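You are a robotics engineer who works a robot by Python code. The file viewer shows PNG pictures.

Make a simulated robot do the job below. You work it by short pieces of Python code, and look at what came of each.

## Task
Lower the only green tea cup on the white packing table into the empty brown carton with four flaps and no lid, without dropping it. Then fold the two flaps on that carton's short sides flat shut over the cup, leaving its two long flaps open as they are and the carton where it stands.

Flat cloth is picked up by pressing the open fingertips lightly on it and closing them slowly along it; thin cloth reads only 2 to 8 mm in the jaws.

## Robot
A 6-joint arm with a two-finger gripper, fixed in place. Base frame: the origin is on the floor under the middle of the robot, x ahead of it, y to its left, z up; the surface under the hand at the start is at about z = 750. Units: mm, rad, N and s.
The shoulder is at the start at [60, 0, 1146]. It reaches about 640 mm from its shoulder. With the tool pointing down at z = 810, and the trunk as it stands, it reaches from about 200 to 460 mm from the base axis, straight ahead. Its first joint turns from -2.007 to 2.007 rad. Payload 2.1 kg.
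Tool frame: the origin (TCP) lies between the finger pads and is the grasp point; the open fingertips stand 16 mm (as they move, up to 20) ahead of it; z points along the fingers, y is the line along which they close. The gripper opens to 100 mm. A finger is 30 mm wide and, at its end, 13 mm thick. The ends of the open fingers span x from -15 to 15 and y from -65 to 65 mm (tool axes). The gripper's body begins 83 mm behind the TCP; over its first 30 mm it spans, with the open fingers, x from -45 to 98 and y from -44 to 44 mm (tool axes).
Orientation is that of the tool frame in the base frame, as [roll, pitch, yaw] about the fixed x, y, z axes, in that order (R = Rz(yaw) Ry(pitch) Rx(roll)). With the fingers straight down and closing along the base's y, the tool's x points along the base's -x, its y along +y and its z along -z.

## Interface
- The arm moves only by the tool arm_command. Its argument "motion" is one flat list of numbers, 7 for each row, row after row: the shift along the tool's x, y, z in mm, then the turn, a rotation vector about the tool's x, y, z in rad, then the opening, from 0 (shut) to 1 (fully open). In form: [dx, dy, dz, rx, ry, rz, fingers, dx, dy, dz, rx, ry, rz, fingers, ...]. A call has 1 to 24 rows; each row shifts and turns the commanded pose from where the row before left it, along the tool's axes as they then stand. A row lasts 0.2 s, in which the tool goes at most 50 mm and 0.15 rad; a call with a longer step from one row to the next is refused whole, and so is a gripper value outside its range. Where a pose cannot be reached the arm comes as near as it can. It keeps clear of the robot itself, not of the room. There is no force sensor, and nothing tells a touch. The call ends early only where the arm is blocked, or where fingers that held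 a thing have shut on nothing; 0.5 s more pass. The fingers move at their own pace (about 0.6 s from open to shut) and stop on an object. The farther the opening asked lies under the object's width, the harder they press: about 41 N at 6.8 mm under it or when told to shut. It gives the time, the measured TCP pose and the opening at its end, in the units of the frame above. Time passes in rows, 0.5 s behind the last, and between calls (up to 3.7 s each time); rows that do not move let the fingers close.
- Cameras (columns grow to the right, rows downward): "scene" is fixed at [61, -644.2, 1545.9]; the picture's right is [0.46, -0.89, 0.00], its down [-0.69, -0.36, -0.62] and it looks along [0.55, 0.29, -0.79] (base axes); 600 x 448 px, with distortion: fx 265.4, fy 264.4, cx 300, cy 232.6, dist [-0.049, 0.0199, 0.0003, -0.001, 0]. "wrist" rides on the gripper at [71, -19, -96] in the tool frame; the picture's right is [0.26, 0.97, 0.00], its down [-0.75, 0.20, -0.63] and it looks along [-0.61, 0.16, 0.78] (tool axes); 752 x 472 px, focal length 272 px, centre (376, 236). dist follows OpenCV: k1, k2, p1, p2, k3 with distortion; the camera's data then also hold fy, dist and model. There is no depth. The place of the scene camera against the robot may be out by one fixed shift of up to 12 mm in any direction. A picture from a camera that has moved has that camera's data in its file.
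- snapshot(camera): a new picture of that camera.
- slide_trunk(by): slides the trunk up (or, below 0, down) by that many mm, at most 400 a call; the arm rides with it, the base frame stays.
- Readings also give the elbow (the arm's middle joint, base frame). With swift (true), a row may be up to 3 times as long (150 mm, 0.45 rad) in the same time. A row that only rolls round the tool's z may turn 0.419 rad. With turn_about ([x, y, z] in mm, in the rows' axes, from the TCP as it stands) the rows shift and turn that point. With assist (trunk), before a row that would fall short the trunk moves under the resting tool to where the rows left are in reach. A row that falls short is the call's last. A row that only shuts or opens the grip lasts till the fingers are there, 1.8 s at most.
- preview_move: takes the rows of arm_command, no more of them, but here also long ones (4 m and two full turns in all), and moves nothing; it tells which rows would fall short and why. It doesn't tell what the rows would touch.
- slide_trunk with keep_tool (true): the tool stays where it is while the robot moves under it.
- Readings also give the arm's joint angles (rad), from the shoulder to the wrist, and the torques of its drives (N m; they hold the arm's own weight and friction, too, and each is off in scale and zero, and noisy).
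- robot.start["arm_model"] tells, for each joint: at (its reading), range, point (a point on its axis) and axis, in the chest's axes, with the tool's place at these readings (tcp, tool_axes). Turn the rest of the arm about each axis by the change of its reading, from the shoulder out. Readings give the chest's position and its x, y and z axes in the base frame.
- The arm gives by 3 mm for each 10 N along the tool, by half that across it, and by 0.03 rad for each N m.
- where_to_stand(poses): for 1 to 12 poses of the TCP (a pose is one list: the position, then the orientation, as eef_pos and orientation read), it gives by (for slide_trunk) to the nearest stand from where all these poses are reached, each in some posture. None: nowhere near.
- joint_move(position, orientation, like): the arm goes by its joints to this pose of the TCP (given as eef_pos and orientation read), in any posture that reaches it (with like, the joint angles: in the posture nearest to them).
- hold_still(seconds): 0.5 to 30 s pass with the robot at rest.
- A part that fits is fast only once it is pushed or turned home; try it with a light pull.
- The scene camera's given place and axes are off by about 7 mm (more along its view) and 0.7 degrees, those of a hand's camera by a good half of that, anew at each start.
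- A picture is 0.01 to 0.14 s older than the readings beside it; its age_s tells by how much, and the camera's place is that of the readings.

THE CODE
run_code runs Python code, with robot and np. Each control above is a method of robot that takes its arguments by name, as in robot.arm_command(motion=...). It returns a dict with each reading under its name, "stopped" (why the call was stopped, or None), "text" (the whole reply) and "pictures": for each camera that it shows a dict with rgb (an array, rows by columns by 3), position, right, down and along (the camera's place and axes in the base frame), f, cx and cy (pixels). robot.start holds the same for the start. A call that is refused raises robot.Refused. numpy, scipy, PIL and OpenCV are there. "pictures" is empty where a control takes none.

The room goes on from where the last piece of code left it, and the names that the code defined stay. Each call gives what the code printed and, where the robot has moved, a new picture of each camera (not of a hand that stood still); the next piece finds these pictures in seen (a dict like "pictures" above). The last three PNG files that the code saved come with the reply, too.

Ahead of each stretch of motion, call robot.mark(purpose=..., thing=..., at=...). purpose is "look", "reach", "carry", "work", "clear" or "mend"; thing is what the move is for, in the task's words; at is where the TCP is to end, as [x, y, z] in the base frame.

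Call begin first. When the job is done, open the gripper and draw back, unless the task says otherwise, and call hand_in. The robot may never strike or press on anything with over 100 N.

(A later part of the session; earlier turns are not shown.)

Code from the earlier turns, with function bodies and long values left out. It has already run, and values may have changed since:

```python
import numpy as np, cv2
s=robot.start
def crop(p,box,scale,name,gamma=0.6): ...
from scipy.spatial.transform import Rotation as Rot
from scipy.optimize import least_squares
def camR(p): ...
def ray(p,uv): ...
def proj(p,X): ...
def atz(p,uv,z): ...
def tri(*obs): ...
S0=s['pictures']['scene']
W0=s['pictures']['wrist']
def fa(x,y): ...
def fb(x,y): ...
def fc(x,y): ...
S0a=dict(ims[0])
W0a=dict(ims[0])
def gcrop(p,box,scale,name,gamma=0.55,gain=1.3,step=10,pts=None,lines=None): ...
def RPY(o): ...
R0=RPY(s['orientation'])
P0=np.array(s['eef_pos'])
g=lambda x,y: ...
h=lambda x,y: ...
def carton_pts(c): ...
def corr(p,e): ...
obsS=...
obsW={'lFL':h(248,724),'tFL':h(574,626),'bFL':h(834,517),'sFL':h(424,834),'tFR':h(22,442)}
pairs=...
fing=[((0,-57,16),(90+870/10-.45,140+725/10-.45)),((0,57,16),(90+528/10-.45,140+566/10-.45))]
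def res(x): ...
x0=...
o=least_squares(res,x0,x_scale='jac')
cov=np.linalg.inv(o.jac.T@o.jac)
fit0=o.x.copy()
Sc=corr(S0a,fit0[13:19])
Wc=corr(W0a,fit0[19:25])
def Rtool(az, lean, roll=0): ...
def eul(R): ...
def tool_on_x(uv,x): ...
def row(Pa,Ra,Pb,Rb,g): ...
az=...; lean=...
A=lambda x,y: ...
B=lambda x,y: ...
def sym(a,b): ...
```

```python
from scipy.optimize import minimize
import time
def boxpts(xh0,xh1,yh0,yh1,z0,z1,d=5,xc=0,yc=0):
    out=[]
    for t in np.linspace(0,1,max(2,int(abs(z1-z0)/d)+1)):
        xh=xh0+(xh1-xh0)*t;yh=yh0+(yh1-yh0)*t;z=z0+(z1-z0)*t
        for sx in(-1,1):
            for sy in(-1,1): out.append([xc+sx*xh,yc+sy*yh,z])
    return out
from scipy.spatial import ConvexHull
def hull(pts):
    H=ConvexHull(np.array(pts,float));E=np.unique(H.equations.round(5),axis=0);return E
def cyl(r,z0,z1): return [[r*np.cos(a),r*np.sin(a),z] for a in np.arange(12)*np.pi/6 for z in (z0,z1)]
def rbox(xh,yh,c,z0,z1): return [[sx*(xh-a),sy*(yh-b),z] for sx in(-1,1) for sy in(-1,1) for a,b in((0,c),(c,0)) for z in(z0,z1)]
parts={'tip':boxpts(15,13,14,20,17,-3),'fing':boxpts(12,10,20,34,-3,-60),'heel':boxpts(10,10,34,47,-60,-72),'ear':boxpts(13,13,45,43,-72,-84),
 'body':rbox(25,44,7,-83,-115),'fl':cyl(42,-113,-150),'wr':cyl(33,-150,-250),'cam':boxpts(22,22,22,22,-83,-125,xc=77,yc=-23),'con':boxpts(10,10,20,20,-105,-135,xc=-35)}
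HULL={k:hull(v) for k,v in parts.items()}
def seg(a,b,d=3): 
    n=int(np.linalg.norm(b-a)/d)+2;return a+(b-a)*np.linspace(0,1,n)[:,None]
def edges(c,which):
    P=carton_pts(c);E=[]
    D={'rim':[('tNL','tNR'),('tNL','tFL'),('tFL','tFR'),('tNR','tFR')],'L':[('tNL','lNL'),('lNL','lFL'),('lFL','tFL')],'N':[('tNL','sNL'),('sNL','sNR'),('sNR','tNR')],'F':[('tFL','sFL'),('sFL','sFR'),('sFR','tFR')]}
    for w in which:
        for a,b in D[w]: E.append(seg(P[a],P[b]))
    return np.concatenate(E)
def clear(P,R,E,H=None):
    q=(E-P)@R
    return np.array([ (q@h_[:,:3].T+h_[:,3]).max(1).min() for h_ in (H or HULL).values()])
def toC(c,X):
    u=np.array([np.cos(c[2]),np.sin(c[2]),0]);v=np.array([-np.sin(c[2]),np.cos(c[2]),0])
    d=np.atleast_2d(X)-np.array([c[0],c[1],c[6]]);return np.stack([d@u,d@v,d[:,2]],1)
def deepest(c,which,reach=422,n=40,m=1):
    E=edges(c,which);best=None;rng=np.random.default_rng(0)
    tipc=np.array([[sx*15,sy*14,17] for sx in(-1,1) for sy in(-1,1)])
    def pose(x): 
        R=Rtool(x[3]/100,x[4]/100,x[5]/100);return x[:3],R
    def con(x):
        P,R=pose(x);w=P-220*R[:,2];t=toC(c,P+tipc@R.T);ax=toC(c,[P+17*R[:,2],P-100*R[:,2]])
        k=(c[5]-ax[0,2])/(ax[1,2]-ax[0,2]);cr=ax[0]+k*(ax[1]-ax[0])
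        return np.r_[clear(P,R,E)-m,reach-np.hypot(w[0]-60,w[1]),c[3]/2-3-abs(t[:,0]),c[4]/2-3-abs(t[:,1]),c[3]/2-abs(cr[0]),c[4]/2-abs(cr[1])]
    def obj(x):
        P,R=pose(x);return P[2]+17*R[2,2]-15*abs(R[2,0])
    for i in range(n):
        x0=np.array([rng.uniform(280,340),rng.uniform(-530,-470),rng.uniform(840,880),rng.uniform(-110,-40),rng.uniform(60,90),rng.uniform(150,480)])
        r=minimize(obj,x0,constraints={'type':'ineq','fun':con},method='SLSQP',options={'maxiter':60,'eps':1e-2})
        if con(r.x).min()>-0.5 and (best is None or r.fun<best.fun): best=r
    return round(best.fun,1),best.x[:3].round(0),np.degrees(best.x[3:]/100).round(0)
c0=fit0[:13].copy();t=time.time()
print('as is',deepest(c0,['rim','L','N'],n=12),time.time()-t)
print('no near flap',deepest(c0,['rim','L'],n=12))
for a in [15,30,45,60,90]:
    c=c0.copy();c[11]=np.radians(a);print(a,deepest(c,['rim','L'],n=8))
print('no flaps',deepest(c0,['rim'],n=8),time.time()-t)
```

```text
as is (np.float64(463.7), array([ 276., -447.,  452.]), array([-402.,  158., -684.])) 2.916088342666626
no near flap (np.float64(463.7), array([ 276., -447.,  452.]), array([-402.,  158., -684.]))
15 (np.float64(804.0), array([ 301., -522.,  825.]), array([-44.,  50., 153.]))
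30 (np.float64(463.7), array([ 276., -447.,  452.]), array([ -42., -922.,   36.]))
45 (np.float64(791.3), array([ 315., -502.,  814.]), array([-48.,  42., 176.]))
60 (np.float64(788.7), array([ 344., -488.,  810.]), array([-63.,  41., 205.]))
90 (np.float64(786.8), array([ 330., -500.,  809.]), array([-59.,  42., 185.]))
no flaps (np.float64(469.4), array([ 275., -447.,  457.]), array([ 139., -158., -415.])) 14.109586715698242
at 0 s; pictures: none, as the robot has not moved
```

```python
def deepest(c,which,reach=422,n=40,m=1):
    E=edges(c,which);out=[];rng=np.random.default_rng(0)
    tipc=np.array([[sx*15,sy*14,17] for sx in(-1,1) for sy in(-1,1)])
    def pose(x): 
        R=Rtool(x[3]/100,x[4]/100,x[5]/100);return x[:3],R
    def con(x):
        P,R=pose(x);w=P-220*R[:,2];t=toC(c,P+tipc@R.T)
        return np.r_[clear(P,R,E)-m,reach-np.hypot(w[0]-60,w[1]),c[3]/2-3-abs(t[:,0]),c[4]/2-3-abs(t[:,1])]
    def obj(x):
        P,R=pose(x);return P[2]+17*R[2,2]-15*abs(R[2,0])
    for i in range(n):
        x0=np.array([rng.uniform(280,320),rng.uniform(-530,-500),rng.uniform(840,870),rng.uniform(-90,-50),rng.uniform(70,90),rng.uniform(100,520)])
        r=minimize(obj,x0,constraints={'type':'ineq','fun':con},method='SLSQP',bounds=[(250,400),(-560,-430),(785,950),(-160,0),(20,130),(0,630)],options={'maxiter':80,'eps':1e-2})
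        if con(r.x).min()>-0.5: out.append(r)
    out.sort(key=lambda r:r.fun)
    return [(round(float(b.fun),1),b.x[:3].round(0).tolist(),np.degrees(b.x[3:]/100).round(0).tolist()) for b in out[:2]]
print('as is',deepest(c0,['rim','L','N'],n=16))
print('no near flap',deepest(c0,['rim','L'],n=16))
for aN in [45,60,75,90]:
    c=c0.copy();c[9]=np.radians(aN);print('near',aN,deepest(c,['rim','L','N'],n=10))
for a in [5,15,30,45]:
    c=c0.copy();c[11]=np.radians(a);print(a,deepest(c,['rim','L'],n=10))
print('no flaps',deepest(c0,['rim'],n=8))
```

```text
as is [(762.3, [276.0, -447.0, 785.0], [-53.0, 41.0, 360.0]), (762.3, [273.0, -448.0, 785.0], [-39.0, 42.0, 360.0])]
no near flap [(762.3, [267.0, -450.0, 785.0], [-13.0, 41.0, 360.0]), (762.4, [276.0, -447.0, 785.0], [-51.0, 42.0, 172.0])]
near 45 [(762.3, [280.0, -438.0, 785.0], [-90.0, 41.0, 0.0]), (762.5, [265.0, -449.0, 785.0], [-14.0, 44.0, 171.0])]
near 60 [(762.4, [288.0, -446.0, 785.0], [-50.0, 46.0, 179.0]), (762.8, [262.0, -449.0, 785.0], [-9.0, 53.0, 358.0])]
near 75 [(762.3, [280.0, -438.0, 785.0], [-90.0, 41.0, 0.0]), (762.3, [300.0, -442.0, 785.0], [-81.0, 41.0, 0.0])]
near 90 [(766.0, [279.0, -432.0, 785.0], [-90.0, 74.0, 361.0]), (766.5, [302.0, -450.0, 785.0], [-21.0, 74.0, 165.0])]
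5 [(809.6, [305.0, -522.0, 831.0], [-38.0, 56.0, 162.0]), (827.0, [298.0, -497.0, 844.0], [-43.0, 40.0, 64.0])]
15 [(802.4, [300.0, -520.0, 824.0], [-45.0, 49.0, 153.0]), (802.4, [299.0, -521.0, 824.0], [-45.0, 49.0, 153.0])]
30 [(800.7, [314.0, -518.0, 823.0], [-49.0, 47.0, 180.0]), (803.8, [315.0, -501.0, 826.0], [-42.0, 44.0, 190.0])]
45 [(762.3, [268.0, -456.0, 785.0], [-16.0, 41.0, 180.0]), (762.3, [270.0, -451.0, 785.0], [-25.0, 41.0, 180.0])]
no flaps [(762.3, [367.0, -445.0, 785.0], [-86.0, 41.0, 0.0]), (762.3, [363.0, -445.0, 785.0], [-88.0, 41.0, 1.0])]
at 0 s; pictures: none, as the robot has not moved
```

```python
def face(a,b,c_,d,n=9):
    return np.concatenate([seg(a+(d-a)*t,b+(c_-b)*t,12) for t in np.linspace(0,1,n)])
def edges(c,which):
    P=carton_pts(c);E=[]
    D={'rim':[('tNL','tNR'),('tNL','tFL'),('tFL','tFR'),('tNR','tFR')],'L':[('tNL','lNL'),('lNL','lFL'),('lFL','tFL')],'N':[('tNL','sNL'),('sNL','sNR'),('sNR','tNR')],'F':[('tFL','sFL'),('sFL','sFR'),('sFR','tFR')]}
    Fc={'rim':[('tNL','tNR','bNR','bNL'),('tNL','tFL','bFL','bNL')],'L':[('tNL','tFL','lFL','lNL')],'N':[('tNL','tNR','sNR','sNL')],'F':[]}
    for w in which:
        for a,b in D[w]: E.append(seg(P[a],P[b]))
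        for f in Fc[w]: E.append(face(*[P[k] for k in f]))
    return np.concatenate(E)
print('as is',deepest(c0,['rim','L','N'],n=16))
print('no near flap',deepest(c0,['rim','L'],n=16))
for aN in [45,60,75,90]:
    c=c0.copy();c[9]=np.radians(aN);print('near',aN,deepest(c,['rim','L','N'],n=10))
for a in [5,15,30,45]:
    c=c0.copy();c[11]=np.radians(a);print(a,deepest(c,['rim','L'],n=10))
print('no flaps',deepest(c0,['rim'],n=8))
```

```text
as is [(837.3, [274.0, -491.0, 859.0], [-38.0, 38.0, 336.0]), (839.0, [273.0, -496.0, 861.0], [-39.0, 39.0, 336.0])]
no near flap [(818.1, [297.0, -521.0, 840.0], [-37.0, 56.0, 167.0]), (820.4, [290.0, -507.0, 842.0], [-31.0, 54.0, 342.0])]
near 45 [(840.0, [283.0, -519.0, 860.0], [-61.0, 41.0, 47.0]), (841.0, [281.0, -483.0, 860.0], [-48.0, 32.0, 50.0])]
near 60 [(823.4, [284.0, -515.0, 845.0], [-39.0, 49.0, 160.0]), (833.4, [288.0, -519.0, 852.0], [-54.0, 43.0, 55.0])]
near 75 [(831.8, [294.0, -515.0, 848.0], [-47.0, 45.0, 64.0]), (832.1, [295.0, -515.0, 849.0], [-46.0, 45.0, 65.0])]
near 90 [(818.3, [295.0, -521.0, 840.0], [-38.0, 55.0, 165.0]), (818.3, [296.0, -521.0, 840.0], [-37.0, 55.0, 165.0])]
5 [(824.0, [304.0, -518.0, 846.0], [-36.0, 55.0, 191.0]), (826.4, [306.0, -512.0, 848.0], [-32.0, 59.0, 192.0])]
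15 [(802.3, [299.0, -521.0, 823.0], [-46.0, 48.0, 152.0]), (805.5, [293.0, -515.0, 826.0], [-44.0, 46.0, 329.0])]
30 [(799.9, [294.0, -521.0, 820.0], [-53.0, 45.0, 143.0]), (800.3, [312.0, -516.0, 823.0], [-50.0, 46.0, 178.0])]
45 [(794.6, [316.0, -498.0, 817.0], [-58.0, 39.0, 15.0]), (797.4, [306.0, -519.0, 819.0], [-51.0, 46.0, 162.0])]
no flaps [(787.9, [318.0, -509.0, 811.0], [-61.0, 43.0, 177.0]), (832.4, [370.0, -493.0, 846.0], [-66.0, 48.0, 79.0])]
at 0 s; pictures: none, as the robot has not moved
```

```python
for uv in [(165.5,200),(165.3,300),(165.5,440)]: print('table edge',atz(Sc,uv,750).round(0))
for uv in [fc(880,0),fc(1015,430)]: print('table edge w',atz(Wc,uv,750).round(0))
for uv in [(297,165),(360,292),(432,440)]: print('wall edge',atz(Sc,uv,750).round(0))
pts=[proj(Sc,[60,0,z])[0] for z in range(900,1200,20)]
for z in range(900,1200,20): print(z,proj(Sc,[60,0,z])[0].round(1))
gcrop(S0a,(0,190,200,440),4,'a.png',gain=2,step=20,pts=pts)
```

```text
table edge [499. 220. 750.]
table edge [ 168. -114.  750.]
table edge [ -96. -376.  750.]
table edge w [188. -92. 750.]
table edge w [450. 165. 750.]
wall edge [ 970. -158.  750.]
wall edge [ 487. -650.  750.]
wall edge [ 201. -940.  750.]
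900 [ 82.5 290.6]
920 [ 77.6 287.2]
940 [ 72.4 283.7]
960 [ 67.  279.9]
980 [ 61.4 276. ]
1000 [ 55.4 271.9]
1020 [ 49.1 267.6]
1040 [ 42.5 263. ]
1060 [ 35.5 258.2]
1080 [ 28.  253.1]
1100 [ 20.1 247.8]
1120 [ 11.7 242.1]
1140 [  2.6 236. ]
1160 [ -7.1 229.6]
1180 [-17.6 222.7]
at 0 s; pictures: a.png
```

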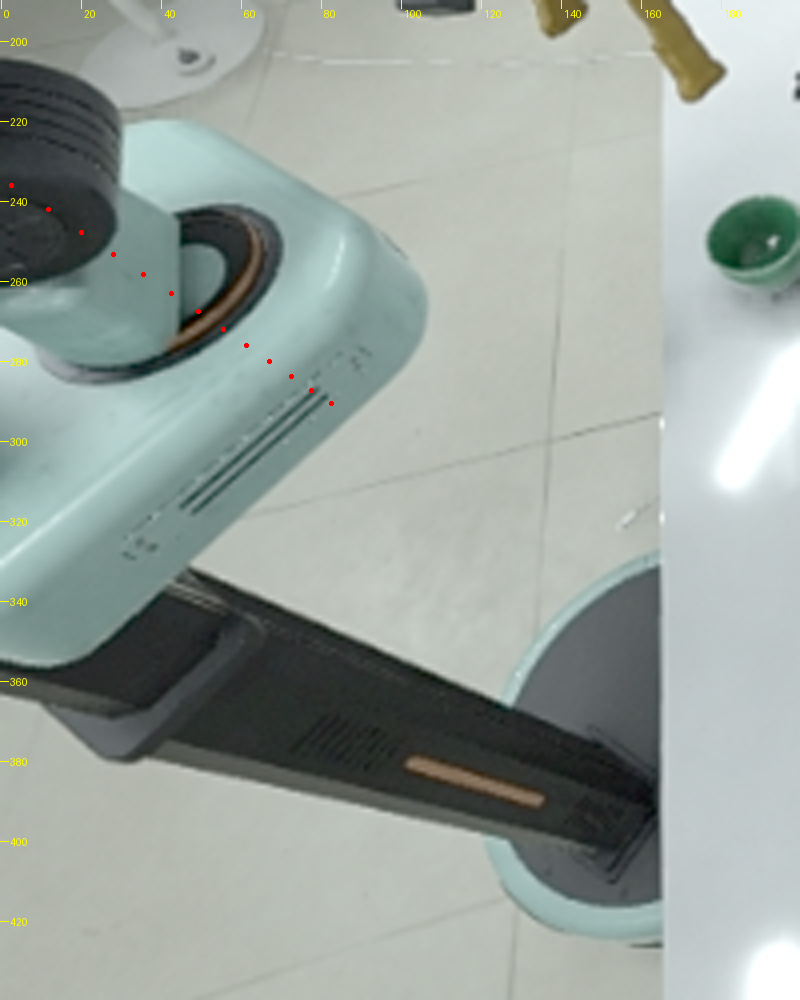

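```python
print(atz(Sc,(90,246),1046),[ (z,atz(Sc,(105,268),z).round(0)) for z in (1000,980,960)])
am=s['arm_model'];AT=np.array(am['at']);AP=np.array(am['point']);AX=np.array(am['axis']);RNG=np.array(am['range'])
def fk(q,chest=1145.8):
    R=np.eye(3);t=np.zeros(3);pts=[]
    for i in range(7):
        pts.append(R@AP[i]+t)
        if i==2: continue
        Ri=Rot.from_rotvec(AX[i]/np.linalg.norm(AX[i])*(q[i]-AT[i])).as_matrix()
        t=t+R@(AP[i]-Ri@AP[i]);R=R@Ri
    off=np.array([0.3,0,chest])
    return R@np.array(am['tcp'])+t+off,R@np.array(am['tool_axes']).T,np.array(pts)+off
IDX=[0,1,3,4,5,6]
def ik(P,R,q0,chest):
    def f(x):
        q=np.zeros(7);q[IDX]=x;p,r,_=fk(q,chest)
        return np.r_[p-P,200*Rot.from_matrix(r@R.T).as_rotvec()]
    lo=np.full(6,-9.);lo[2]=0.29
    r=least_squares(f,np.maximum(np.array(q0)[IDX],lo+.01),bounds=(lo,9));q=np.zeros(7);q[IDX]=r.x
    return q,np.linalg.norm(r.fun)
for P,a in [([297,-521,840],[-37,56,167]),([299,-521,823],[-46,48,152]),([312,-516,823],[-50,46,178]),([240,-486,910],[-70,30,150])]:
    R=Rtool(*np.radians(a));w=np.array(P)-220*R[:,2]
    for q7 in (-2.5,2.5):
        print(P,a,w.round(0),ik(np.array(P,float),R,[1.2,1.3,0,0.6,0,0.7,q7],w[2]))
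```

```text
[ 140.487  -59.803 1046.   ] [(1000, array([ 124.,  -95., 1000.])), (980, array([126., -75., 980.])), (960, array([128., -54., 960.]))]
[297, -521, 840] [-37, 56, 167] [ 151. -411.  963.] (array([ 1.353,  1.315,  0.   ,  0.532,  0.974,  0.709, -4.655]), np.float64(3.057489278514695e-13))
[297, -521, 840] [-37, 56, 167] [ 151. -411.  963.] (array([1.353, 1.315, 0.   , 0.532, 0.974, 0.709, 1.628]), np.float64(4.723534723680014e-13))
[299, -521, 823] [-46, 48, 152] [ 185. -403.  970.] (array([ 1.27 ,  1.339,  0.   ,  0.483,  0.606,  0.628, -4.466]), np.float64(1.7205935416286063e-13))
[299, -521, 823] [-46, 48, 152] [ 185. -403.  970.] (array([1.27 , 1.339, 0.   , 0.483, 0.606, 0.628, 1.817]), np.float64(4.0394194145741386e-13))
[312, -516, 823] [-50, 46, 178] [ 210. -395.  976.] (array([ 1.208,  1.338,  0.   ,  0.485,  0.439,  0.589, -3.786]), np.float64(2.400165065938383e-13))
[312, -516, 823] [-50, 46, 178] [ 210. -395.  976.] (array([1.208, 1.338, 0.   , 0.485, 0.439, 0.589, 2.497]), np.float64(2.1734434866900023e-13))
[240, -486, 910] [-70, 30, 150] [ 202. -383. 1101.] (array([ 1.215,  1.168,  0.   ,  0.84 , -0.006,  0.61 , -3.655]), np.float64(2.0145761071412111e-13))
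[240, -486, 910] [-70, 30, 150] [ 202. -383. 1101.] (array([ 1.215,  1.168,  0.   ,  0.84 , -0.006,  0.61 ,  2.628]), np.float64(3.823473151541641e-12))
at 0 s; pictures: none, as the robot has not moved
```

```python
PIC={};LOG=[]
def st(a):
    global cur
    cur=a;LOG.append({k:v for k,v in a.items() if k!='pictures'})
    print('t',a['time'],'stop',a['stopped'],'P',a['eef_pos'],'o',a['orientation'],'g',a['grip_width'],'q',a['joint angles'],'chest',a['chest position'][2],'tau',a['joint torques'])
def snap(name):
    w=robot.snapshot(camera='wrist')['pictures']['wrist'];sc=robot.snapshot(camera='scene')['pictures']['scene']
    PIC[name]=dict(w=w,s=sc,P=np.array(cur['eef_pos']),R=RPY(cur['orientation']),g=cur['grip_width'],q=cur['joint angles'])
R1=Rtool(*np.radians([-68,42,150]));P1=np.array([243,-480,1132.])
q1,e=ik(P1,R1,[1.2,1,0,0.8,0,0.6,2.6],1145.8);print(q1,e)
robot.mark(purpose='reach',thing="the carton's near short flap",at=[243,-480,955])
a=robot.joint_move(position=P1.tolist(),orientation=[float(v) for v in eul(R1)],like=q1.tolist());st(a);snap('A')
```

```text
[1.215 0.692 0.    1.023 0.03  0.694 2.574] 4.310439724712899e-13
t 3.6 stop None P [244.3, -479.2, 1131.8] o [2.718, -0.617, -0.529] g 100.0 q [1.213, 0.695, 0.0, 1.019, 0.023, 0.693, 2.583] chest 1145.8 tau [0.63, -5.16, 0.06, -4.12, 0.04, -0.83, 0.03]
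at 4 s; pictures: scene, wrist
```

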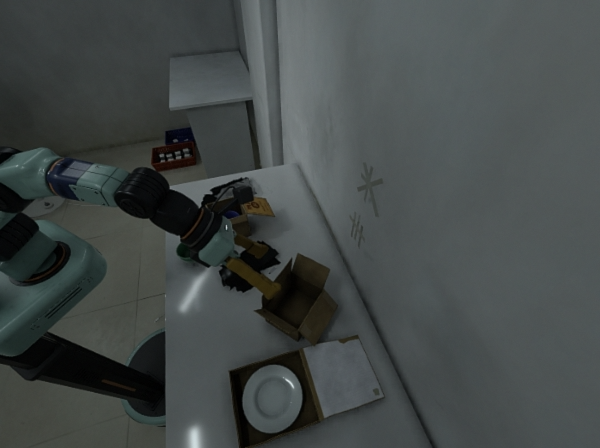

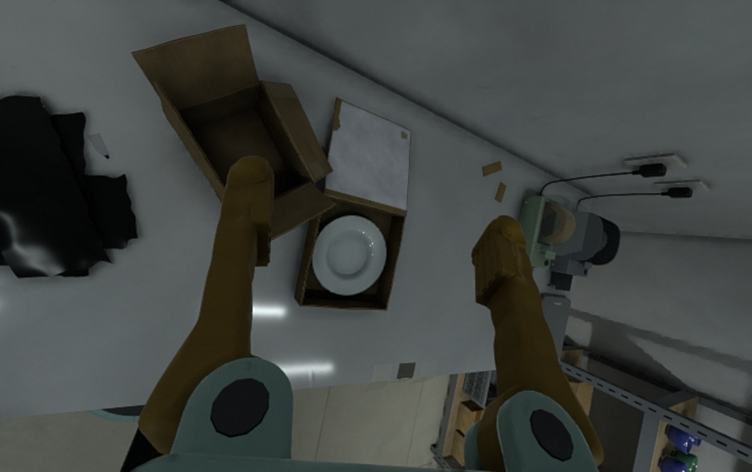

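```python
from scipy.spatial.transform import Slerp
CP,CR=P1.copy(),R1.copy();CG=1.0
def plan(way,vmax=30,wmax=0.13,P=None,R=None,G=None):
    # way: list of (P,R,g); returns list of poses
    P=CP if P is None else P;R=CR if R is None else R;G=CG if G is None else G;out=[]
    for w in way:
        Pb,Rb,gb=w[:3];v=w[3] if len(w)>3 else vmax
        Pb=np.array(Pb,float);rv=Rot.from_matrix(R.T@Rb).as_rotvec()
        n=max(1,int(np.ceil(max(np.linalg.norm(Pb-P)/v,np.linalg.norm(rv)/wmax)-1e-6)))
        for i in range(1,n+1): out.append((P+(Pb-P)*i/n,R@Rot.from_rotvec(rv*i/n).as_matrix(),G+(gb-G)*i/n))
        P,R,G=Pb,Rb,gb
    return out
def rows_of(poses):
    P,R=CP,CR;m=[]
    for Pb,Rb,g_ in poses:
        m+=row(P,R,Pb,Rb,min(1,max(0,g_)));P,R=Pb,Rb
    return [float(v) for v in m]
def run(poses,**kw):
    global CP,CR,CG
    for i in range(0,len(poses),24):
        ch=poses[i:i+24];a=robot.arm_command(motion=rows_of(ch),**kw);st(a)
        CP,CR,CG=ch[-1][0].copy(),ch[-1][1].copy(),ch[-1][2]
        print('  err',(np.array(a['eef_pos'])-CP).round(1),Rot.from_matrix(RPY(a['orientation'])@CR.T).as_rotvec().round(3))
        if a['stopped']: print(a['text']);break
    return a
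run([(CP+[0,0,-5],CR,0),(CP+[0,0,-10],CR,0)])
a=robot.slide_trunk(by=-172);st(a);CP=CP+[0,0,-172];print(CP);snap('B')
```

```text
t 4.8 stop None P [243.5, -480.7, 1121.9] o [2.719, -0.619, -0.531] g 0.1 q [1.213, 0.7, 0.0, 1.058, 0.026, 0.651, 2.58] chest 1145.8 tau [0.01, -5.14, 0.09, -4.36, 0.03, -0.77, 0.02]
  err [ 0.5 -0.7 -0.1] [-0.    -0.001 -0.004]
t 7.2 stop None P [243.4, -480.6, 952.6] o [2.719, -0.619, -0.531] g 0.1 q [1.215, 0.698, 0.0, 1.056, 0.026, 0.654, 2.58] chest 972.7 tau [0.05, -5.51, -0.15, -4.69, 0.0, -0.72, 0.03]
[ 243. -480.  950.]
at 7 s; pictures: scene, wrist
```

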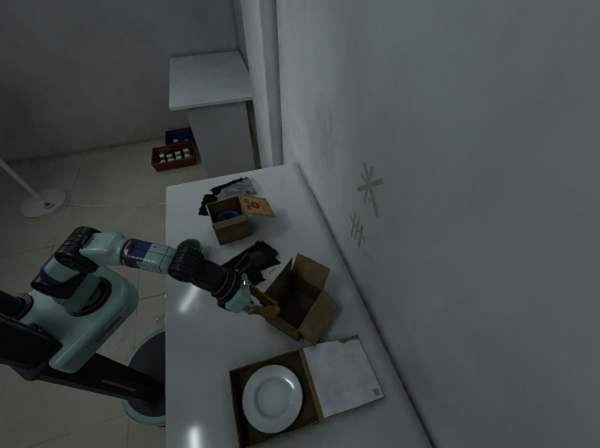

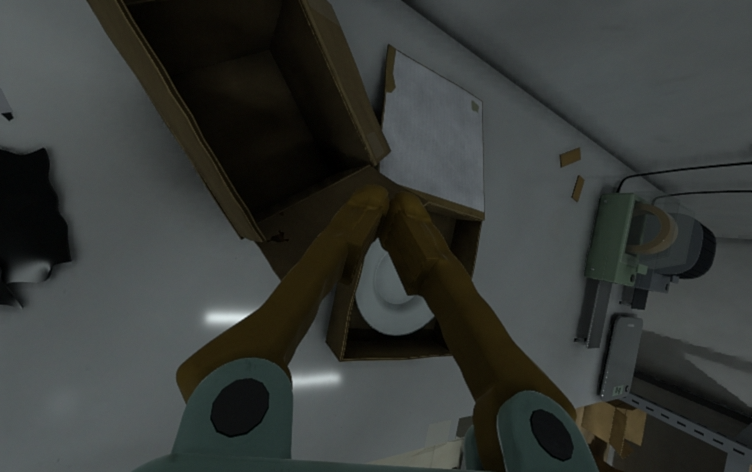

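```python
def avg(cam,n=6):
    ims=[robot.snapshot(camera=cam)['pictures'][cam] for i in range(n)]
    p=dict(ims[0]);p['rgb']=np.mean([i['rgb'].astype(np.float32) for i in ims],0);return p
PIC['B']['w']=avg('wrist');PIC['B']['s']=avg('scene',3)
gcrop(PIC['A']['w'],(110,10,360,260),4,'a.png',gain=2.5,step=20)
gcrop(PIC['B']['w'],(70,0,420,300),4,'b.png',gain=3,step=20)
for k in 'AB':
    p=PIC[k];print(p['R'].T@(p['w']['position']-p['P']),p['w']['position'])
```

```text
[ 70.14  -18.83  -94.859] [ 282.7 -436.6 1236.6]
[ 69.581 -20.044 -94.671] [ 282.1 -437.1 1056.6]
at 7 s; pictures: a.png, b.png
```

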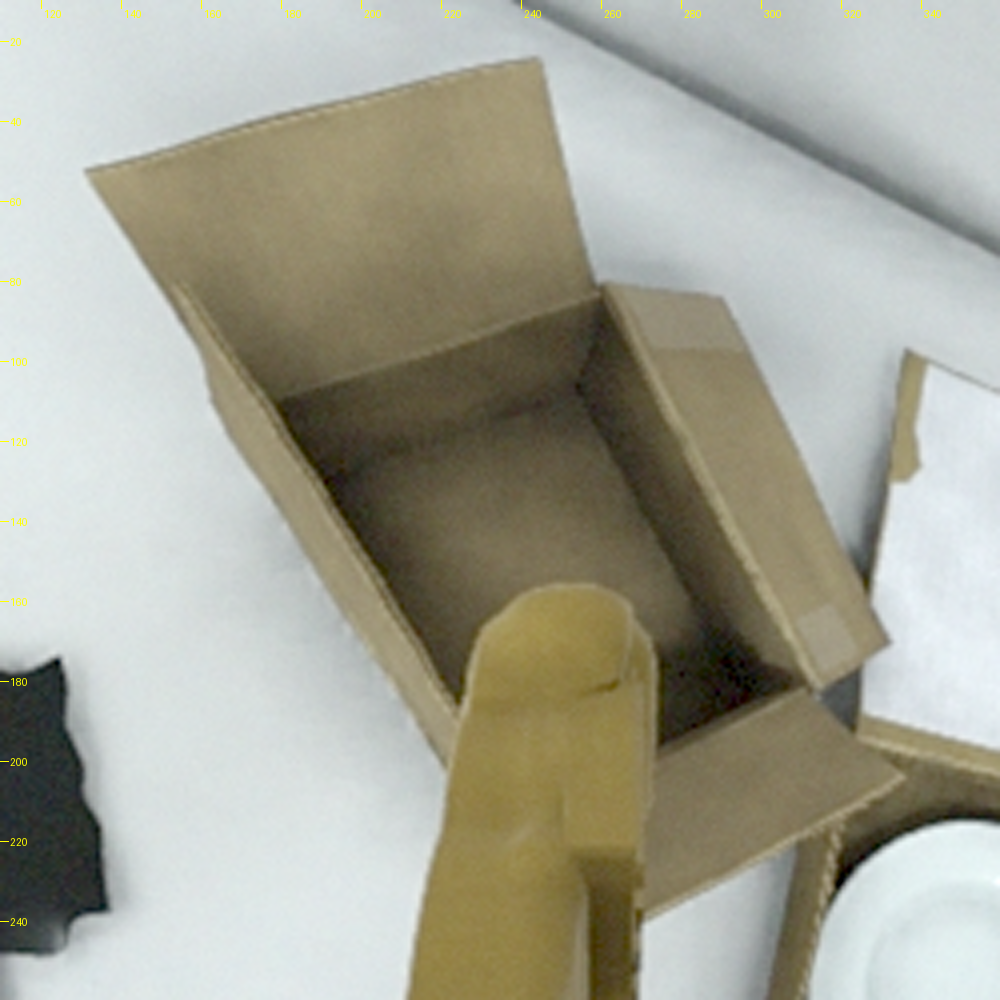

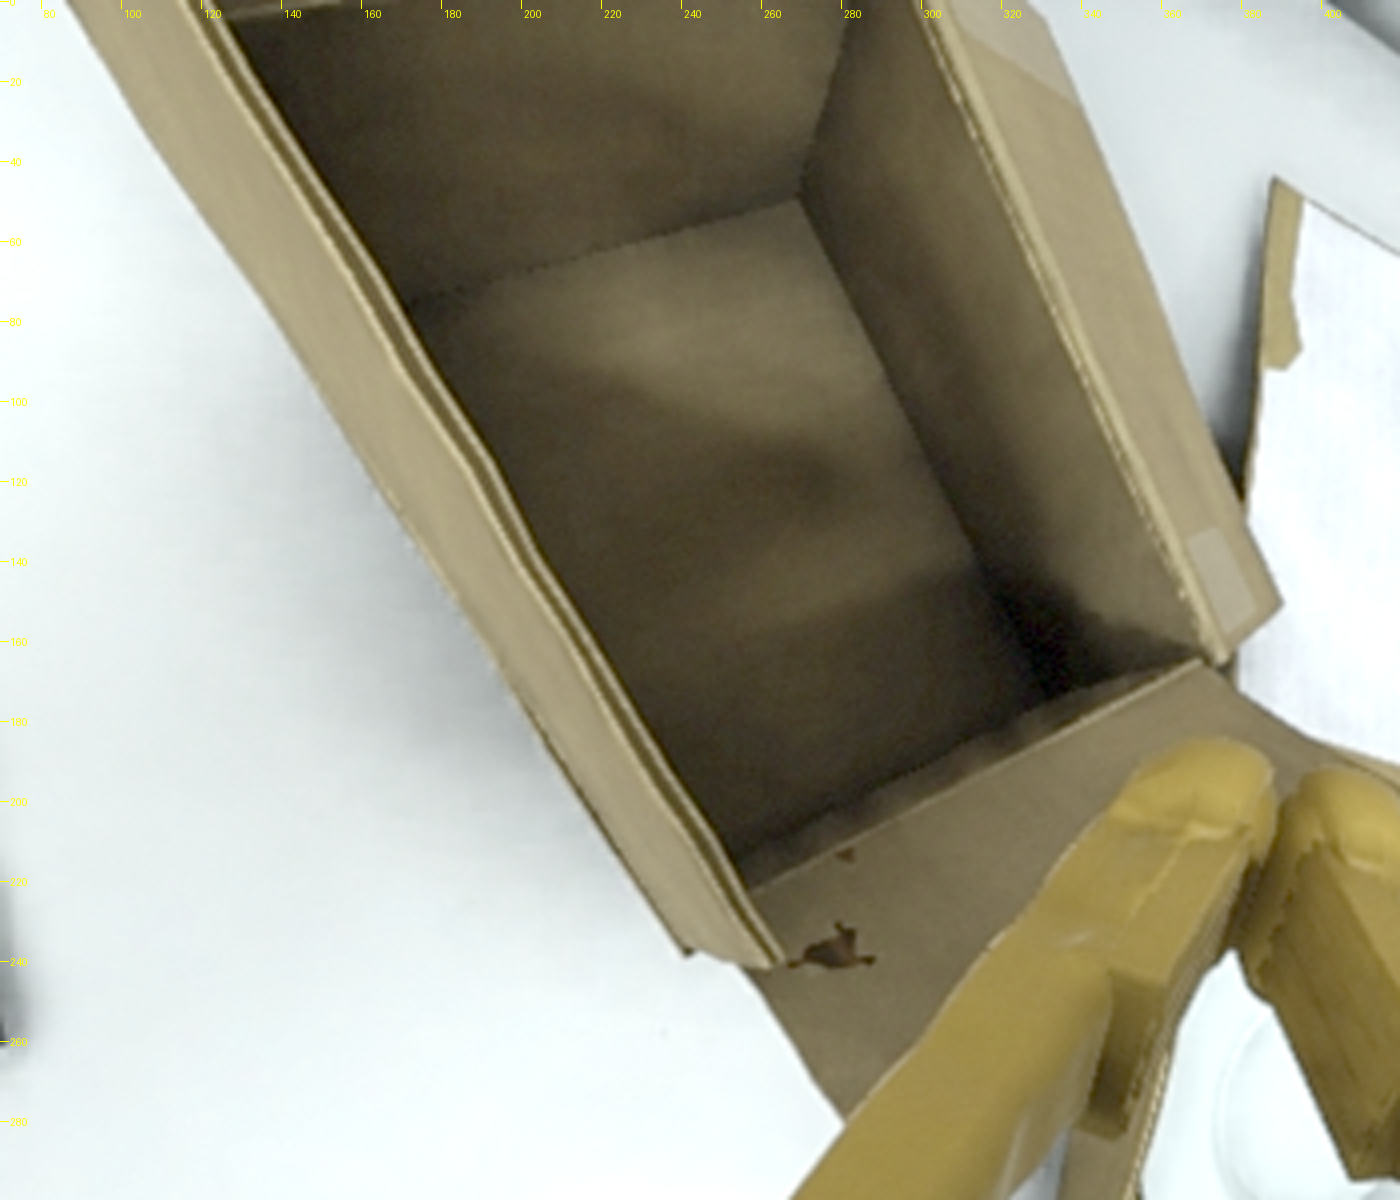

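```python
WA=PIC['A']['w'];WB=PIC['B']['w']
mk=lambda x0,y0,sc:(lambda x,y:(x0+(x+.5)/sc-.5,y0+(y+.5)/sc-.5))
a_=mk(110,10,4);b_=mk(70,0,4)
gcrop(WA,(280,80,520,390),4,'a.png',gain=2,step=20)
gcrop(WB,(310,30,610,460),3,'b.png',gain=2,step=20)
gcrop(S0a,(220,325,400,448),6,'c.png',gain=2,step=20)
```

```text
at 7 s; pictures: a.png, b.png, c.png
```

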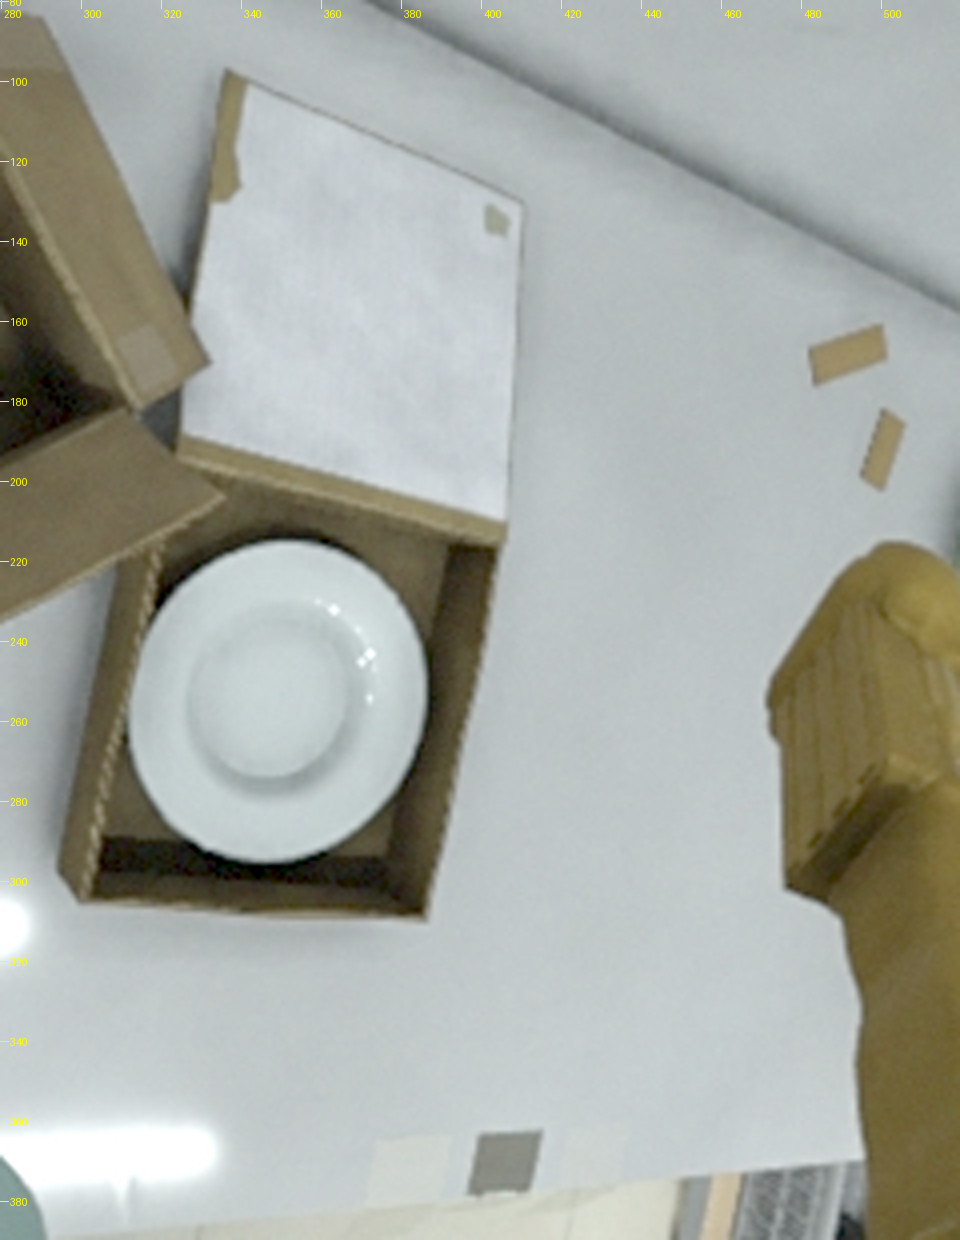

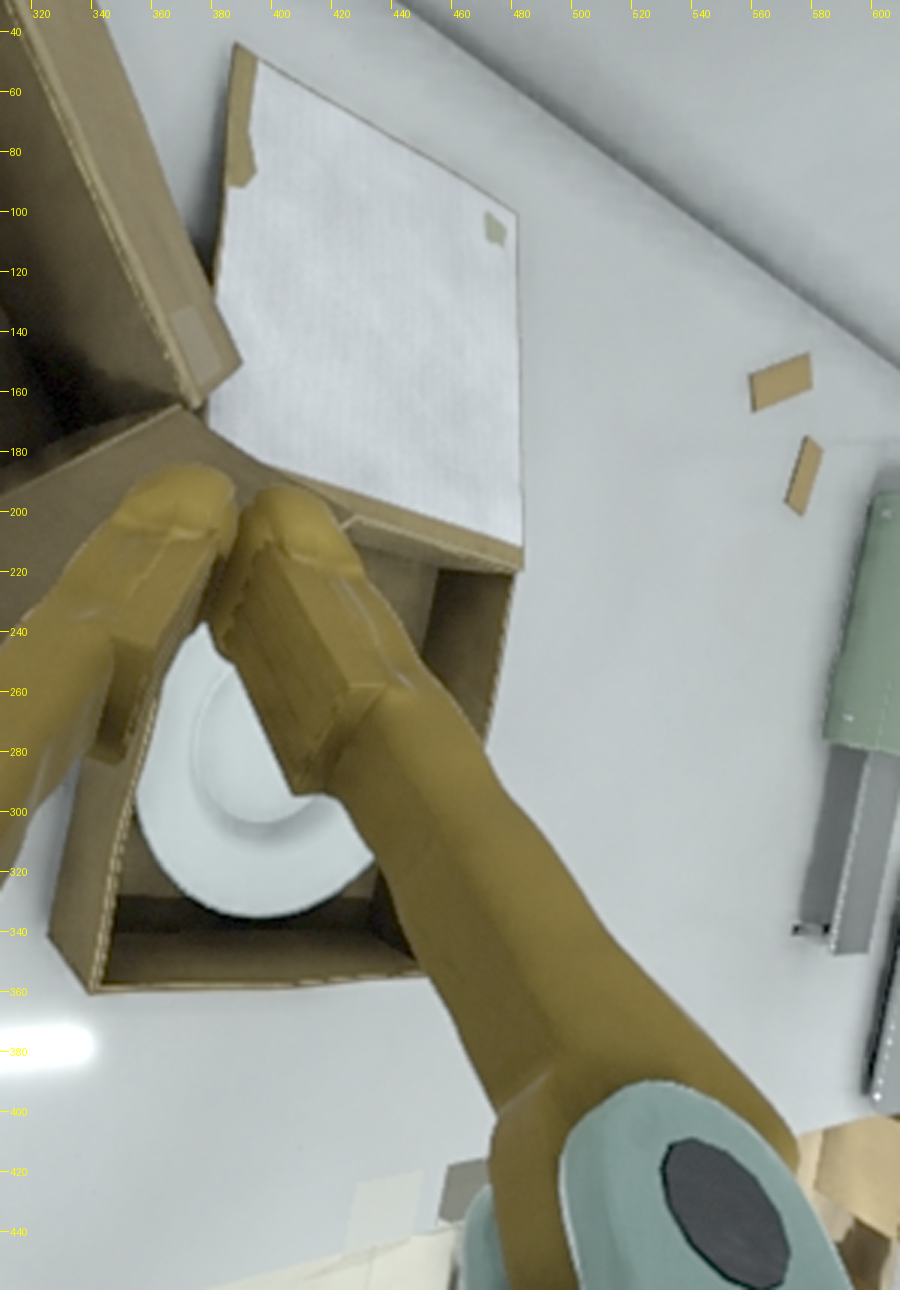

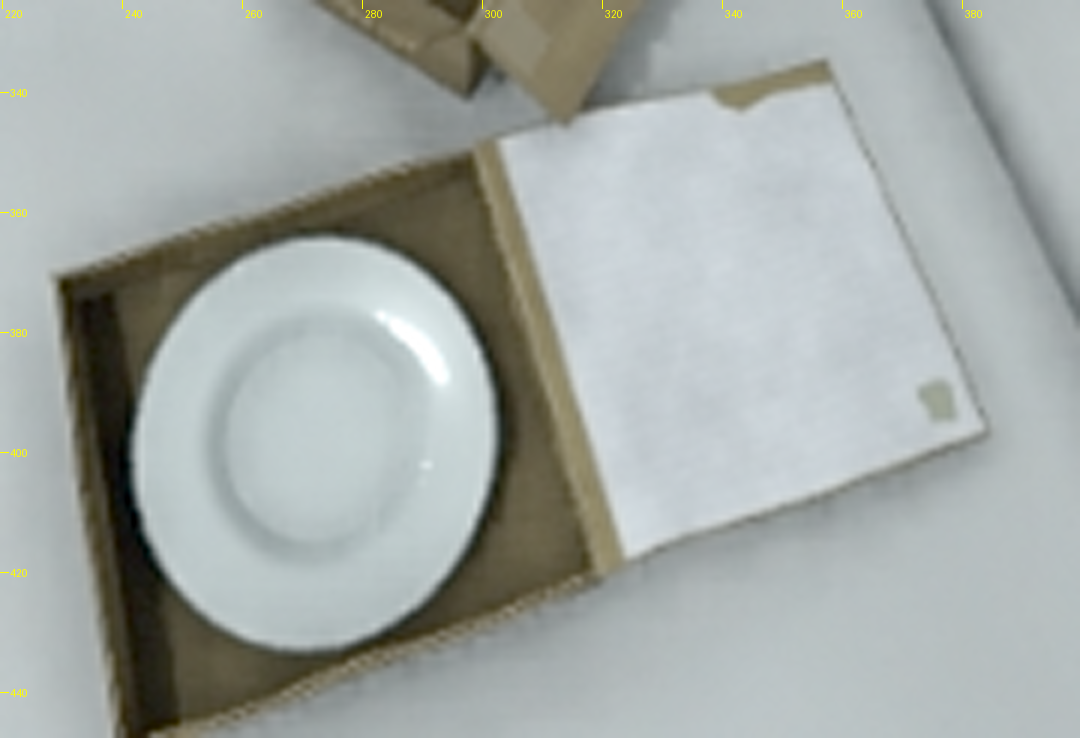

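```python
a2=mk(280,80,4);b2=mk(310,30,3);s2=mk(220,325,6)
CAM={'S':S0,'0':W0,'A':WA,'B':WB}
OB={k:{'S':v} for k,v in obsS.items()}
for k,v in obsW.items(): OB.setdefault(k,{})['0']=v
for k,v in {'sFL':a_(84,170),'sFR':a_(541,57),'lFL':a_(180,283),'tFR':a_(598,293),'lFR':a_(722,296),'lNR':a_(891,642),'tNR':a_(810,687),'sNR':a_(908,776),'bFL':a_(209,398)}.items(): OB[k]['A']=v
for k,v in {'lNL':b_(778,965),'bNL':b_(686,956),'tNR':b_(1203,660),'lNR':b_(1284,603),'lFR':b_(1043,17),'sNR':b2(357,517)}.items(): OB[k]['B']=v
OB['iFR']={'A':a_(578,385),'B':b_(799,196)}
for i,(a,b,z) in enumerate(pairs): OB['p%d'%i]={'S':a,'0':b}
OB['p3']['A']=(86.5,112.5);OB['p4']['A']=(126.5,174.5);OB['p5']['A']=(107.5,157);OB['p4']['B']=(46,147.5);OB['p5']['B']=(10,117)
OB['q1']={'S':s2(827,59),'A':a2(226,68),'B':b2(236,42)}
OB['q2']={'S':s2(990,431),'A':a2(525,203),'B':b2(517,212)}
OB['q3']={'S':s2(937,400),'A':a2(496,220),'B':b2(495,229)}
OB['q4']={'S':s2(624,559),'A':a2(507,523),'B':b2(523,547)}
OB['q5']={'S':s2(53,275),'A':a2(80,903),'B':b2(90,995)}
OB['q6']={'A':a2(848,354),'B':b2(781,382)}
OB['q7']={'A':a2(883,450),'B':b2(804,476)}
OB['q8']={'A':a2(57,868),'B':b2(47,935)}
OB['q9']={'A':a2(478,1134),'B':b2(447,1166)}
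ONT=['bFL','bNL','bNR','p0','q6','q7','q8','q9']
def bundle():
    keys=[k for k in OB if len(OB[k])>1 or k in ONT];wc=[k for k in CAM if k!='S']
    X0=[tri(*[(CAM[c],uv) for c,uv in OB[k].items()])[0] if k not in ONT else atz(CAM[list(OB[k])[0]],list(OB[k].values())[0],750) for k in keys]
    n0=13+6*len(wc)
    def cams(x):
        C={'S':corr(S0,x[:6])}
        for i,k in enumerate(wc): C[k]=corr(CAM[k],x[6:12]+x[13+6*i:19+6*i])
        return C
    def f(x):
        C=cams(x);X=x[n0:].reshape(-1,3);r=[]
        for k,Y in zip(keys,X):
            for c,uv in OB[k].items(): r+=list((proj(C[c],Y)[0]-uv)/(0.4 if c=='S' else 0.6))
            if k in ONT: r.append((Y[2]-750-x[12])/0.7)
        for q,uv in fing: r+=list((proj(C['S'],P0+R0@np.array(q))[0]-uv)/1.0)
        r+=list(x[:3]/7)+list(x[3:6]/0.008)+list(x[6:9]/2.5)+list(x[9:12]/0.0045)+[x[12]/5]
        for i in range(len(wc)): r+=list(x[13+6*i:16+6*i]/0.6)+list(x[16+6*i:19+6*i]/0.002)
        return np.array(r)
    o=least_squares(f,np.r_[np.zeros(n0),np.concatenate(X0)],x_scale='jac',loss='soft_l1')
    sd=np.sqrt(np.diag(np.linalg.inv(o.jac.T@o.jac)))
    C=cams(o.x);X=dict(zip(keys,o.x[n0:].reshape(-1,3)))
    print(o.x[:13],sd[:13])
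    for k,sd_ in zip(keys,sd[n0:].reshape(-1,3)): print(k,X[k].round(1),sd_.round(1),{c:(proj(C[c],X[k])[0]-uv).round(1).tolist() for c,uv in OB[k].items()})
    return o.x[:13],C,X
ERR,CC,X=bundle()
```

```text
[ 3.944  4.663  0.936 -0.003  0.003 -0.009 -3.102 -1.038  0.195  0.002  0.003  0.002  7.427] [3.552 3.411 3.068 0.004 0.004 0.004 1.93  1.308 1.554 0.003 0.003 0.004 3.282]
lFL [ 400.8 -448.5  930. ] [1.1 1.3 2.5] {'S': [0.3, 0.2], '0': [-0.1, 0.2], 'A': [-0.2, 0.2]}
lNL [ 264.8 -438.2  929.7] [1.1 1.4 3.3] {'S': [-0.1, 0.0], 'B': [0.0, -0.0]}
tFL [ 403.5 -443.6  852.9] [1.5 1.6 3.2] {'S': [0.2, -1.3], '0': [0.1, -0.5]}
sFL [ 435.3 -447.4  906.3] [1.3 1.3 2.6] {'S': [0.1, 0.1], '0': [-0.0, 0.1], 'A': [-0.1, 0.1]}
sFR [ 427.2 -552.1  910.4] [1.8 1.8 3.6] {'S': [0.1, -0.1], 'A': [-0.0, 0.1]}
tFR [ 392.  -551.3  851.3] [1.4 1.9 3.1] {'S': [-0.4, -0.0], '0': [0.1, -0.1], 'A': [0.3, -0.3]}
lFR [ 389.4 -605.5  802.6] [1.6 2.  3.3] {'S': [0.0, 0.0], 'A': [-0.0, 0.0], 'B': [0.0, -0.0]}
lNR [ 253.  -595.4  803.9] [1.3 2.  3.3] {'S': [-0.0, -0.0], 'A': [0.3, 0.0], 'B': [-0.1, -0.1]}
tNR [ 257.3 -543.9  847.3] [1.2 1.7 3.1] {'S': [0.0, -0.0], 'A': [0.1, 0.1], 'B': [-0.1, -0.0]}
sNR [ 223.4 -538.8  907.8] [1.2 1.7 2.6] {'S': [-0.1, 0.1], 'A': [-0.1, 0.1], 'B': [0.1, -0.1]}
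bNR [ 253.5 -545.6  757.4] [1.7 2.1 3.4] {'S': [0.0, 0.0]}
bNL [ 252.1 -426.4  757.6] [1.3 1.4 3.4] {'S': [-3.5, 1.8], 'B': [-0.1, -0.6]}
bFL [ 432.4 -443.2  757.6] [1.5 1.8 3.3] {'0': [0.4, 21.2], 'A': [1.3, 0.2]}
iFR [ 395.5 -556.9  742.3] [2.4 2.7 7. ] {'A': [0.2, 0.0], 'B': [-0.1, -0.0]}
p0 [ 421.2 -135.5  757.3] [2.2 1.6 3.3] {'S': [-0.2, -0.1], '0': [-0.2, 0.0]}
p1 [477.3 -56.6 873.8] [3.5 2.6 4.4] {'S': [0.0, -0.0], '0': [-0.0, -0.0]}
p2 [ 592.4 -266.3  814. ] [3.1 1.5 3.8] {'S': [0.0, -0.3], '0': [-0.0, -0.3]}
p3 [ 462.3 -367.6  749.5] [1.7 1.3 4.1] {'S': [0.7, 0.5], '0': [-0.2, -0.7], 'A': [-0.9, 0.0]}
p4 [ 382.4 -357.   751.8] [1.3 1.  3.3] {'S': [0.2, -0.0], '0': [-0.3, 0.3], 'A': [-0.8, -0.8], 'B': [0.2, 0.9]}
p5 [ 408.3 -353.9  751.4] [1.3 1.  3.2] {'S': [0.2, 0.1], '0': [0.2, -0.5], 'A': [0.3, 0.0], 'B': [-0.2, -0.1]}
p6 [333.  -85.7 803.5] [2.1 2.2 5. ] {'S': [-0.1, 0.2], '0': [-0.1, 0.2]}
q1 [ 354.7 -690.6  751.9] [1.7 2.6 3.6] {'S': [0.0, -0.1], 'A': [0.1, -0.1], 'B': [-0.0, 0.1]}
q2 [ 237.2 -809.9  753.4] [2.  3.2 3.5] {'S': [-0.0, -0.0], 'A': [0.2, -0.4], 'B': [-0.1, 0.3]}
q3 [ 237.1 -784.9  758.9] [1.9 3.1 3.5] {'S': [0.1, -0.2], 'A': [0.4, 0.0], 'B': [-0.2, 0.2]}
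q4 [ 118.4 -687.2  801.4] [1.8 2.5 3.1] {'S': [0.0, -0.0], 'A': [0.3, -0.2], 'B': [-0.1, 0.2]}
q5 [  96.2 -430.2  799.5] [1.6 1.7 3.4] {'S': [-0.1, -0.2], 'A': [0.5, 0.5], 'B': [-0.1, -0.3]}
q6 [  54.5 -986.4  757.4] [3.4 5.5 3.3] {'A': [-0.2, 0.0], 'B': [0.2, -0.0]}
q7 [ -15.6 -987.6  757.4] [3.8 5.7 3.3] {'A': [-0.3, -0.0], 'B': [0.3, 0.0]}
q8 [  99.5 -430.3  757.4] [2.1 1.7 3.3] {'A': [-0.2, 0.1], 'B': [0.2, -0.1]}
q9 [-179.2 -521.1  757.4] [4.3 2.9 3.3] {'A': [-0.1, -0.1], 'B': [0.1, 0.1]}
at 7 s; pictures: none, as the robot has not moved
```

```python
OB['bFL'].pop('A');OB['bNL'].pop('B')
ERR,CC,X=bundle()
print('sNL',atz(CC['S'],obsS['sNL'],908),'tNL',atz(CC['S'],obsS['tNL'],850),atz(CC['B'],b_(686,956),853))
print('near hinge',atz(CC['B'],b_(750,893),848),atz(CC['B'],b_(1200,660),848))
print('near flap side',atz(CC['B'],b_(740,968),855),atz(CC['B'],b_(846,1120),890))
print('left wall top',[atz(CC['B'],b_(*q),853).round(1) for q in [(68,0),(250,280),(390,500),(560,760)]])
print('left flap top',[atz(CC['B'],b_(*q),930).round(1) for q in [(202,0),(400,345),(490,480),(610,680),(778,965)]])
print('right wall top inner',[atz(CC['B'],b_(*q),852).round(1) for q in [(918,0),(1050,315),(1200,640)]])
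print('floor',[atz(CC['B'],b_(*q),754).round(1) for q in [(799,196),(420,305),(965,545),(740,858),(960,750)]])
gcrop(WB,(160,170,600,472),3,'a.png',gain=2.5,step=20)
gcrop(PIC['B']['s'],(160,230,300,340),8,'b.png',gain=2.2,step=10)
gcrop(PIC['A']['s'],(140,180,300,320),7,'c.png',gain=2.2,step=10)
```

```text
[ 1.42   4.517  2.655 -0.002  0.005 -0.01  -1.794 -0.15  -0.21   0.004  0.     0.001  3.697] [3.444 3.333 3.061 0.004 0.004 0.004 1.692 1.248 1.49  0.003 0.003 0.004 3.172]
lFL [ 400.1 -448.1  931.9] [1.1 1.3 2.5] {'S': [0.3, 0.2], '0': [-0.1, 0.1], 'A': [-0.2, 0.1]}
lNL [ 264.3 -438.2  932.6] [1.  1.3 3.2] {'S': [-0.1, 0.0], 'B': [0.0, -0.0]}
tFL [ 402.8 -443.4  854.9] [1.5 1.6 3.1] {'S': [0.2, -1.3], '0': [0.1, -0.5]}
sFL [ 434.5 -446.9  908.4] [1.3 1.3 2.6] {'S': [0.1, 0.0], '0': [-0.0, 0.1], 'A': [-0.0, 0.1]}
sFR [ 426.5 -551.3  912.5] [1.8 1.8 3.5] {'S': [0.1, -0.1], 'A': [-0.0, 0.1]}
tFR [ 391.  -550.4  854.3] [1.3 1.9 3.1] {'S': [-0.5, -0.0], '0': [0.1, 0.1], 'A': [0.6, -0.2]}
lFR [ 389.1 -604.6  804.3] [1.5 2.  3.2] {'S': [-0.0, 0.1], 'A': [0.0, 0.1], 'B': [-0.0, -0.1]}
lNR [ 253.2 -594.3  805.9] [1.3 2.  3.2] {'S': [-0.1, 0.0], 'A': [0.2, 0.1], 'B': [-0.1, -0.1]}
tNR [ 257.3 -543.   849.4] [1.1 1.7 3. ] {'S': [-0.0, 0.0], 'A': [0.1, 0.2], 'B': [-0.0, -0.1]}
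sNR [ 223.4 -538.   909.7] [1.2 1.7 2.5] {'S': [-0.1, 0.1], 'A': [-0.3, 0.1], 'B': [0.1, -0.1]}
bNR [ 255.4 -544.2  753.7] [1.7 2.1 3.2] {'S': [-0.0, -0.0]}
bNL [ 263.7 -431.   753.7] [1.7 1.9 3.2] {'S': [-0.0, 0.0]}
bFL [ 401.3 -441.5  753.7] [1.7 2.2 3.2] {'0': [0.0, -0.0]}
iFR [ 395.4 -556.   744.2] [2.4 2.7 6.9] {'A': [0.3, 0.1], 'B': [-0.2, -0.0]}
p0 [ 422.9 -135.   753.8] [2.1 1.5 3.2] {'S': [0.1, 0.2], '0': [0.1, 0.1]}
p1 [477.9 -56.4 873.3] [3.4 2.5 4.4] {'S': [0.0, -0.1], '0': [-0.0, -0.1]}
p2 [ 591.7 -266.7  815.4] [3.  1.4 3.7] {'S': [0.0, -0.3], '0': [-0.0, -0.3]}
p3 [ 461.4 -367.3  752.8] [1.7 1.2 3.9] {'S': [0.5, 0.4], '0': [-0.2, -0.4], 'A': [-0.6, 0.1]}
p4 [ 381.8 -356.8  754.5] [1.3 1.  3.3] {'S': [0.0, -0.1], '0': [-0.3, 0.5], 'A': [-0.5, -0.9], 'B': [0.2, 0.8]}
p5 [ 407.6 -353.7  754.2] [1.3 1.  3.2] {'S': [-0.1, 0.0], '0': [0.2, -0.2], 'A': [0.6, -0.0], 'B': [-0.2, -0.1]}
p6 [333.4 -85.5 802.7] [2.1 2.2 5.2] {'S': [-0.2, 0.3], '0': [-0.1, 0.3]}
q1 [ 354.9 -689.4  753.4] [1.6 2.5 3.5] {'S': [-0.0, -0.0], 'A': [0.1, -0.1], 'B': [-0.0, 0.0]}
q2 [ 237.8 -808.5  754.4] [2.  3.1 3.4] {'S': [-0.0, -0.0], 'A': [0.0, -0.4], 'B': [0.0, 0.2]}
q3 [ 237.7 -783.5  760. ] [1.9 3.  3.4] {'S': [0.1, -0.1], 'A': [0.3, 0.1], 'B': [-0.1, 0.1]}
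q4 [ 119.3 -685.9  802.7] [1.8 2.5 3. ] {'S': [0.0, -0.0], 'A': [0.1, -0.2], 'B': [-0.0, 0.2]}
q5 [  97.1 -430.1  801.7] [1.5 1.6 3.2] {'S': [-0.1, -0.1], 'A': [0.4, 0.2], 'B': [-0.1, -0.2]}
q6 [  53.5 -990.5  753.7] [3.3 5.3 3.2] {'A': [-0.1, -0.0], 'B': [0.1, 0.0]}
q7 [ -17.  -991.5  753.7] [3.7 5.4 3.2] {'A': [-0.1, -0.0], 'B': [0.1, 0.0]}
q8 [  97.1 -430.1  753.7] [2.1 1.7 3.2] {'A': [-0.0, 0.3], 'B': [-0.0, -0.2]}
q9 [-183.2 -522.1  753.7] [4.2 2.8 3.2] {'A': [0.0, -0.0], 'B': [-0.0, 0.0]}
sNL [ 230.787 -432.259  908.   ] tNL [ 263.981 -431.383  850.   ] [ 261.548 -428.959  853.   ]
near hinge [ 264.438 -443.355  848.   ] [ 257.322 -543.129  848.   ]
near flap side [ 255.361 -434.623  855.   ] [ 233.097 -433.818  890.   ]
left wall top [array([ 402.9, -440.3,  853. ]), array([ 369.1, -437.7,  853. ]), array([ 338.8, -435. ,  853. ]), array([ 297.4, -431.9,  853. ])]
left flap top [array([ 355.4, -446.9,  930. ]), array([ 328.4, -443.8,  930. ]), array([ 316.1, -443.3,  930. ]), array([ 296.3, -441.5,  930. ]), array([ 263.9, -438.3,  930. ])]
right wall top inner [array([ 376.9, -551.1,  852. ]), array([ 325.6, -546.3,  852. ]), array([ 261.2, -543.2,  852. ])]
floor [array([ 391.8, -552.3,  754. ]), array([ 397.2, -463.4,  754. ]), array([ 304.6, -544.5,  754. ]), array([ 264.5, -449.9,  754. ]), array([ 259.4, -513.3,  754. ])]
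at 7 s; pictures: a.png, b.png, c.png
```

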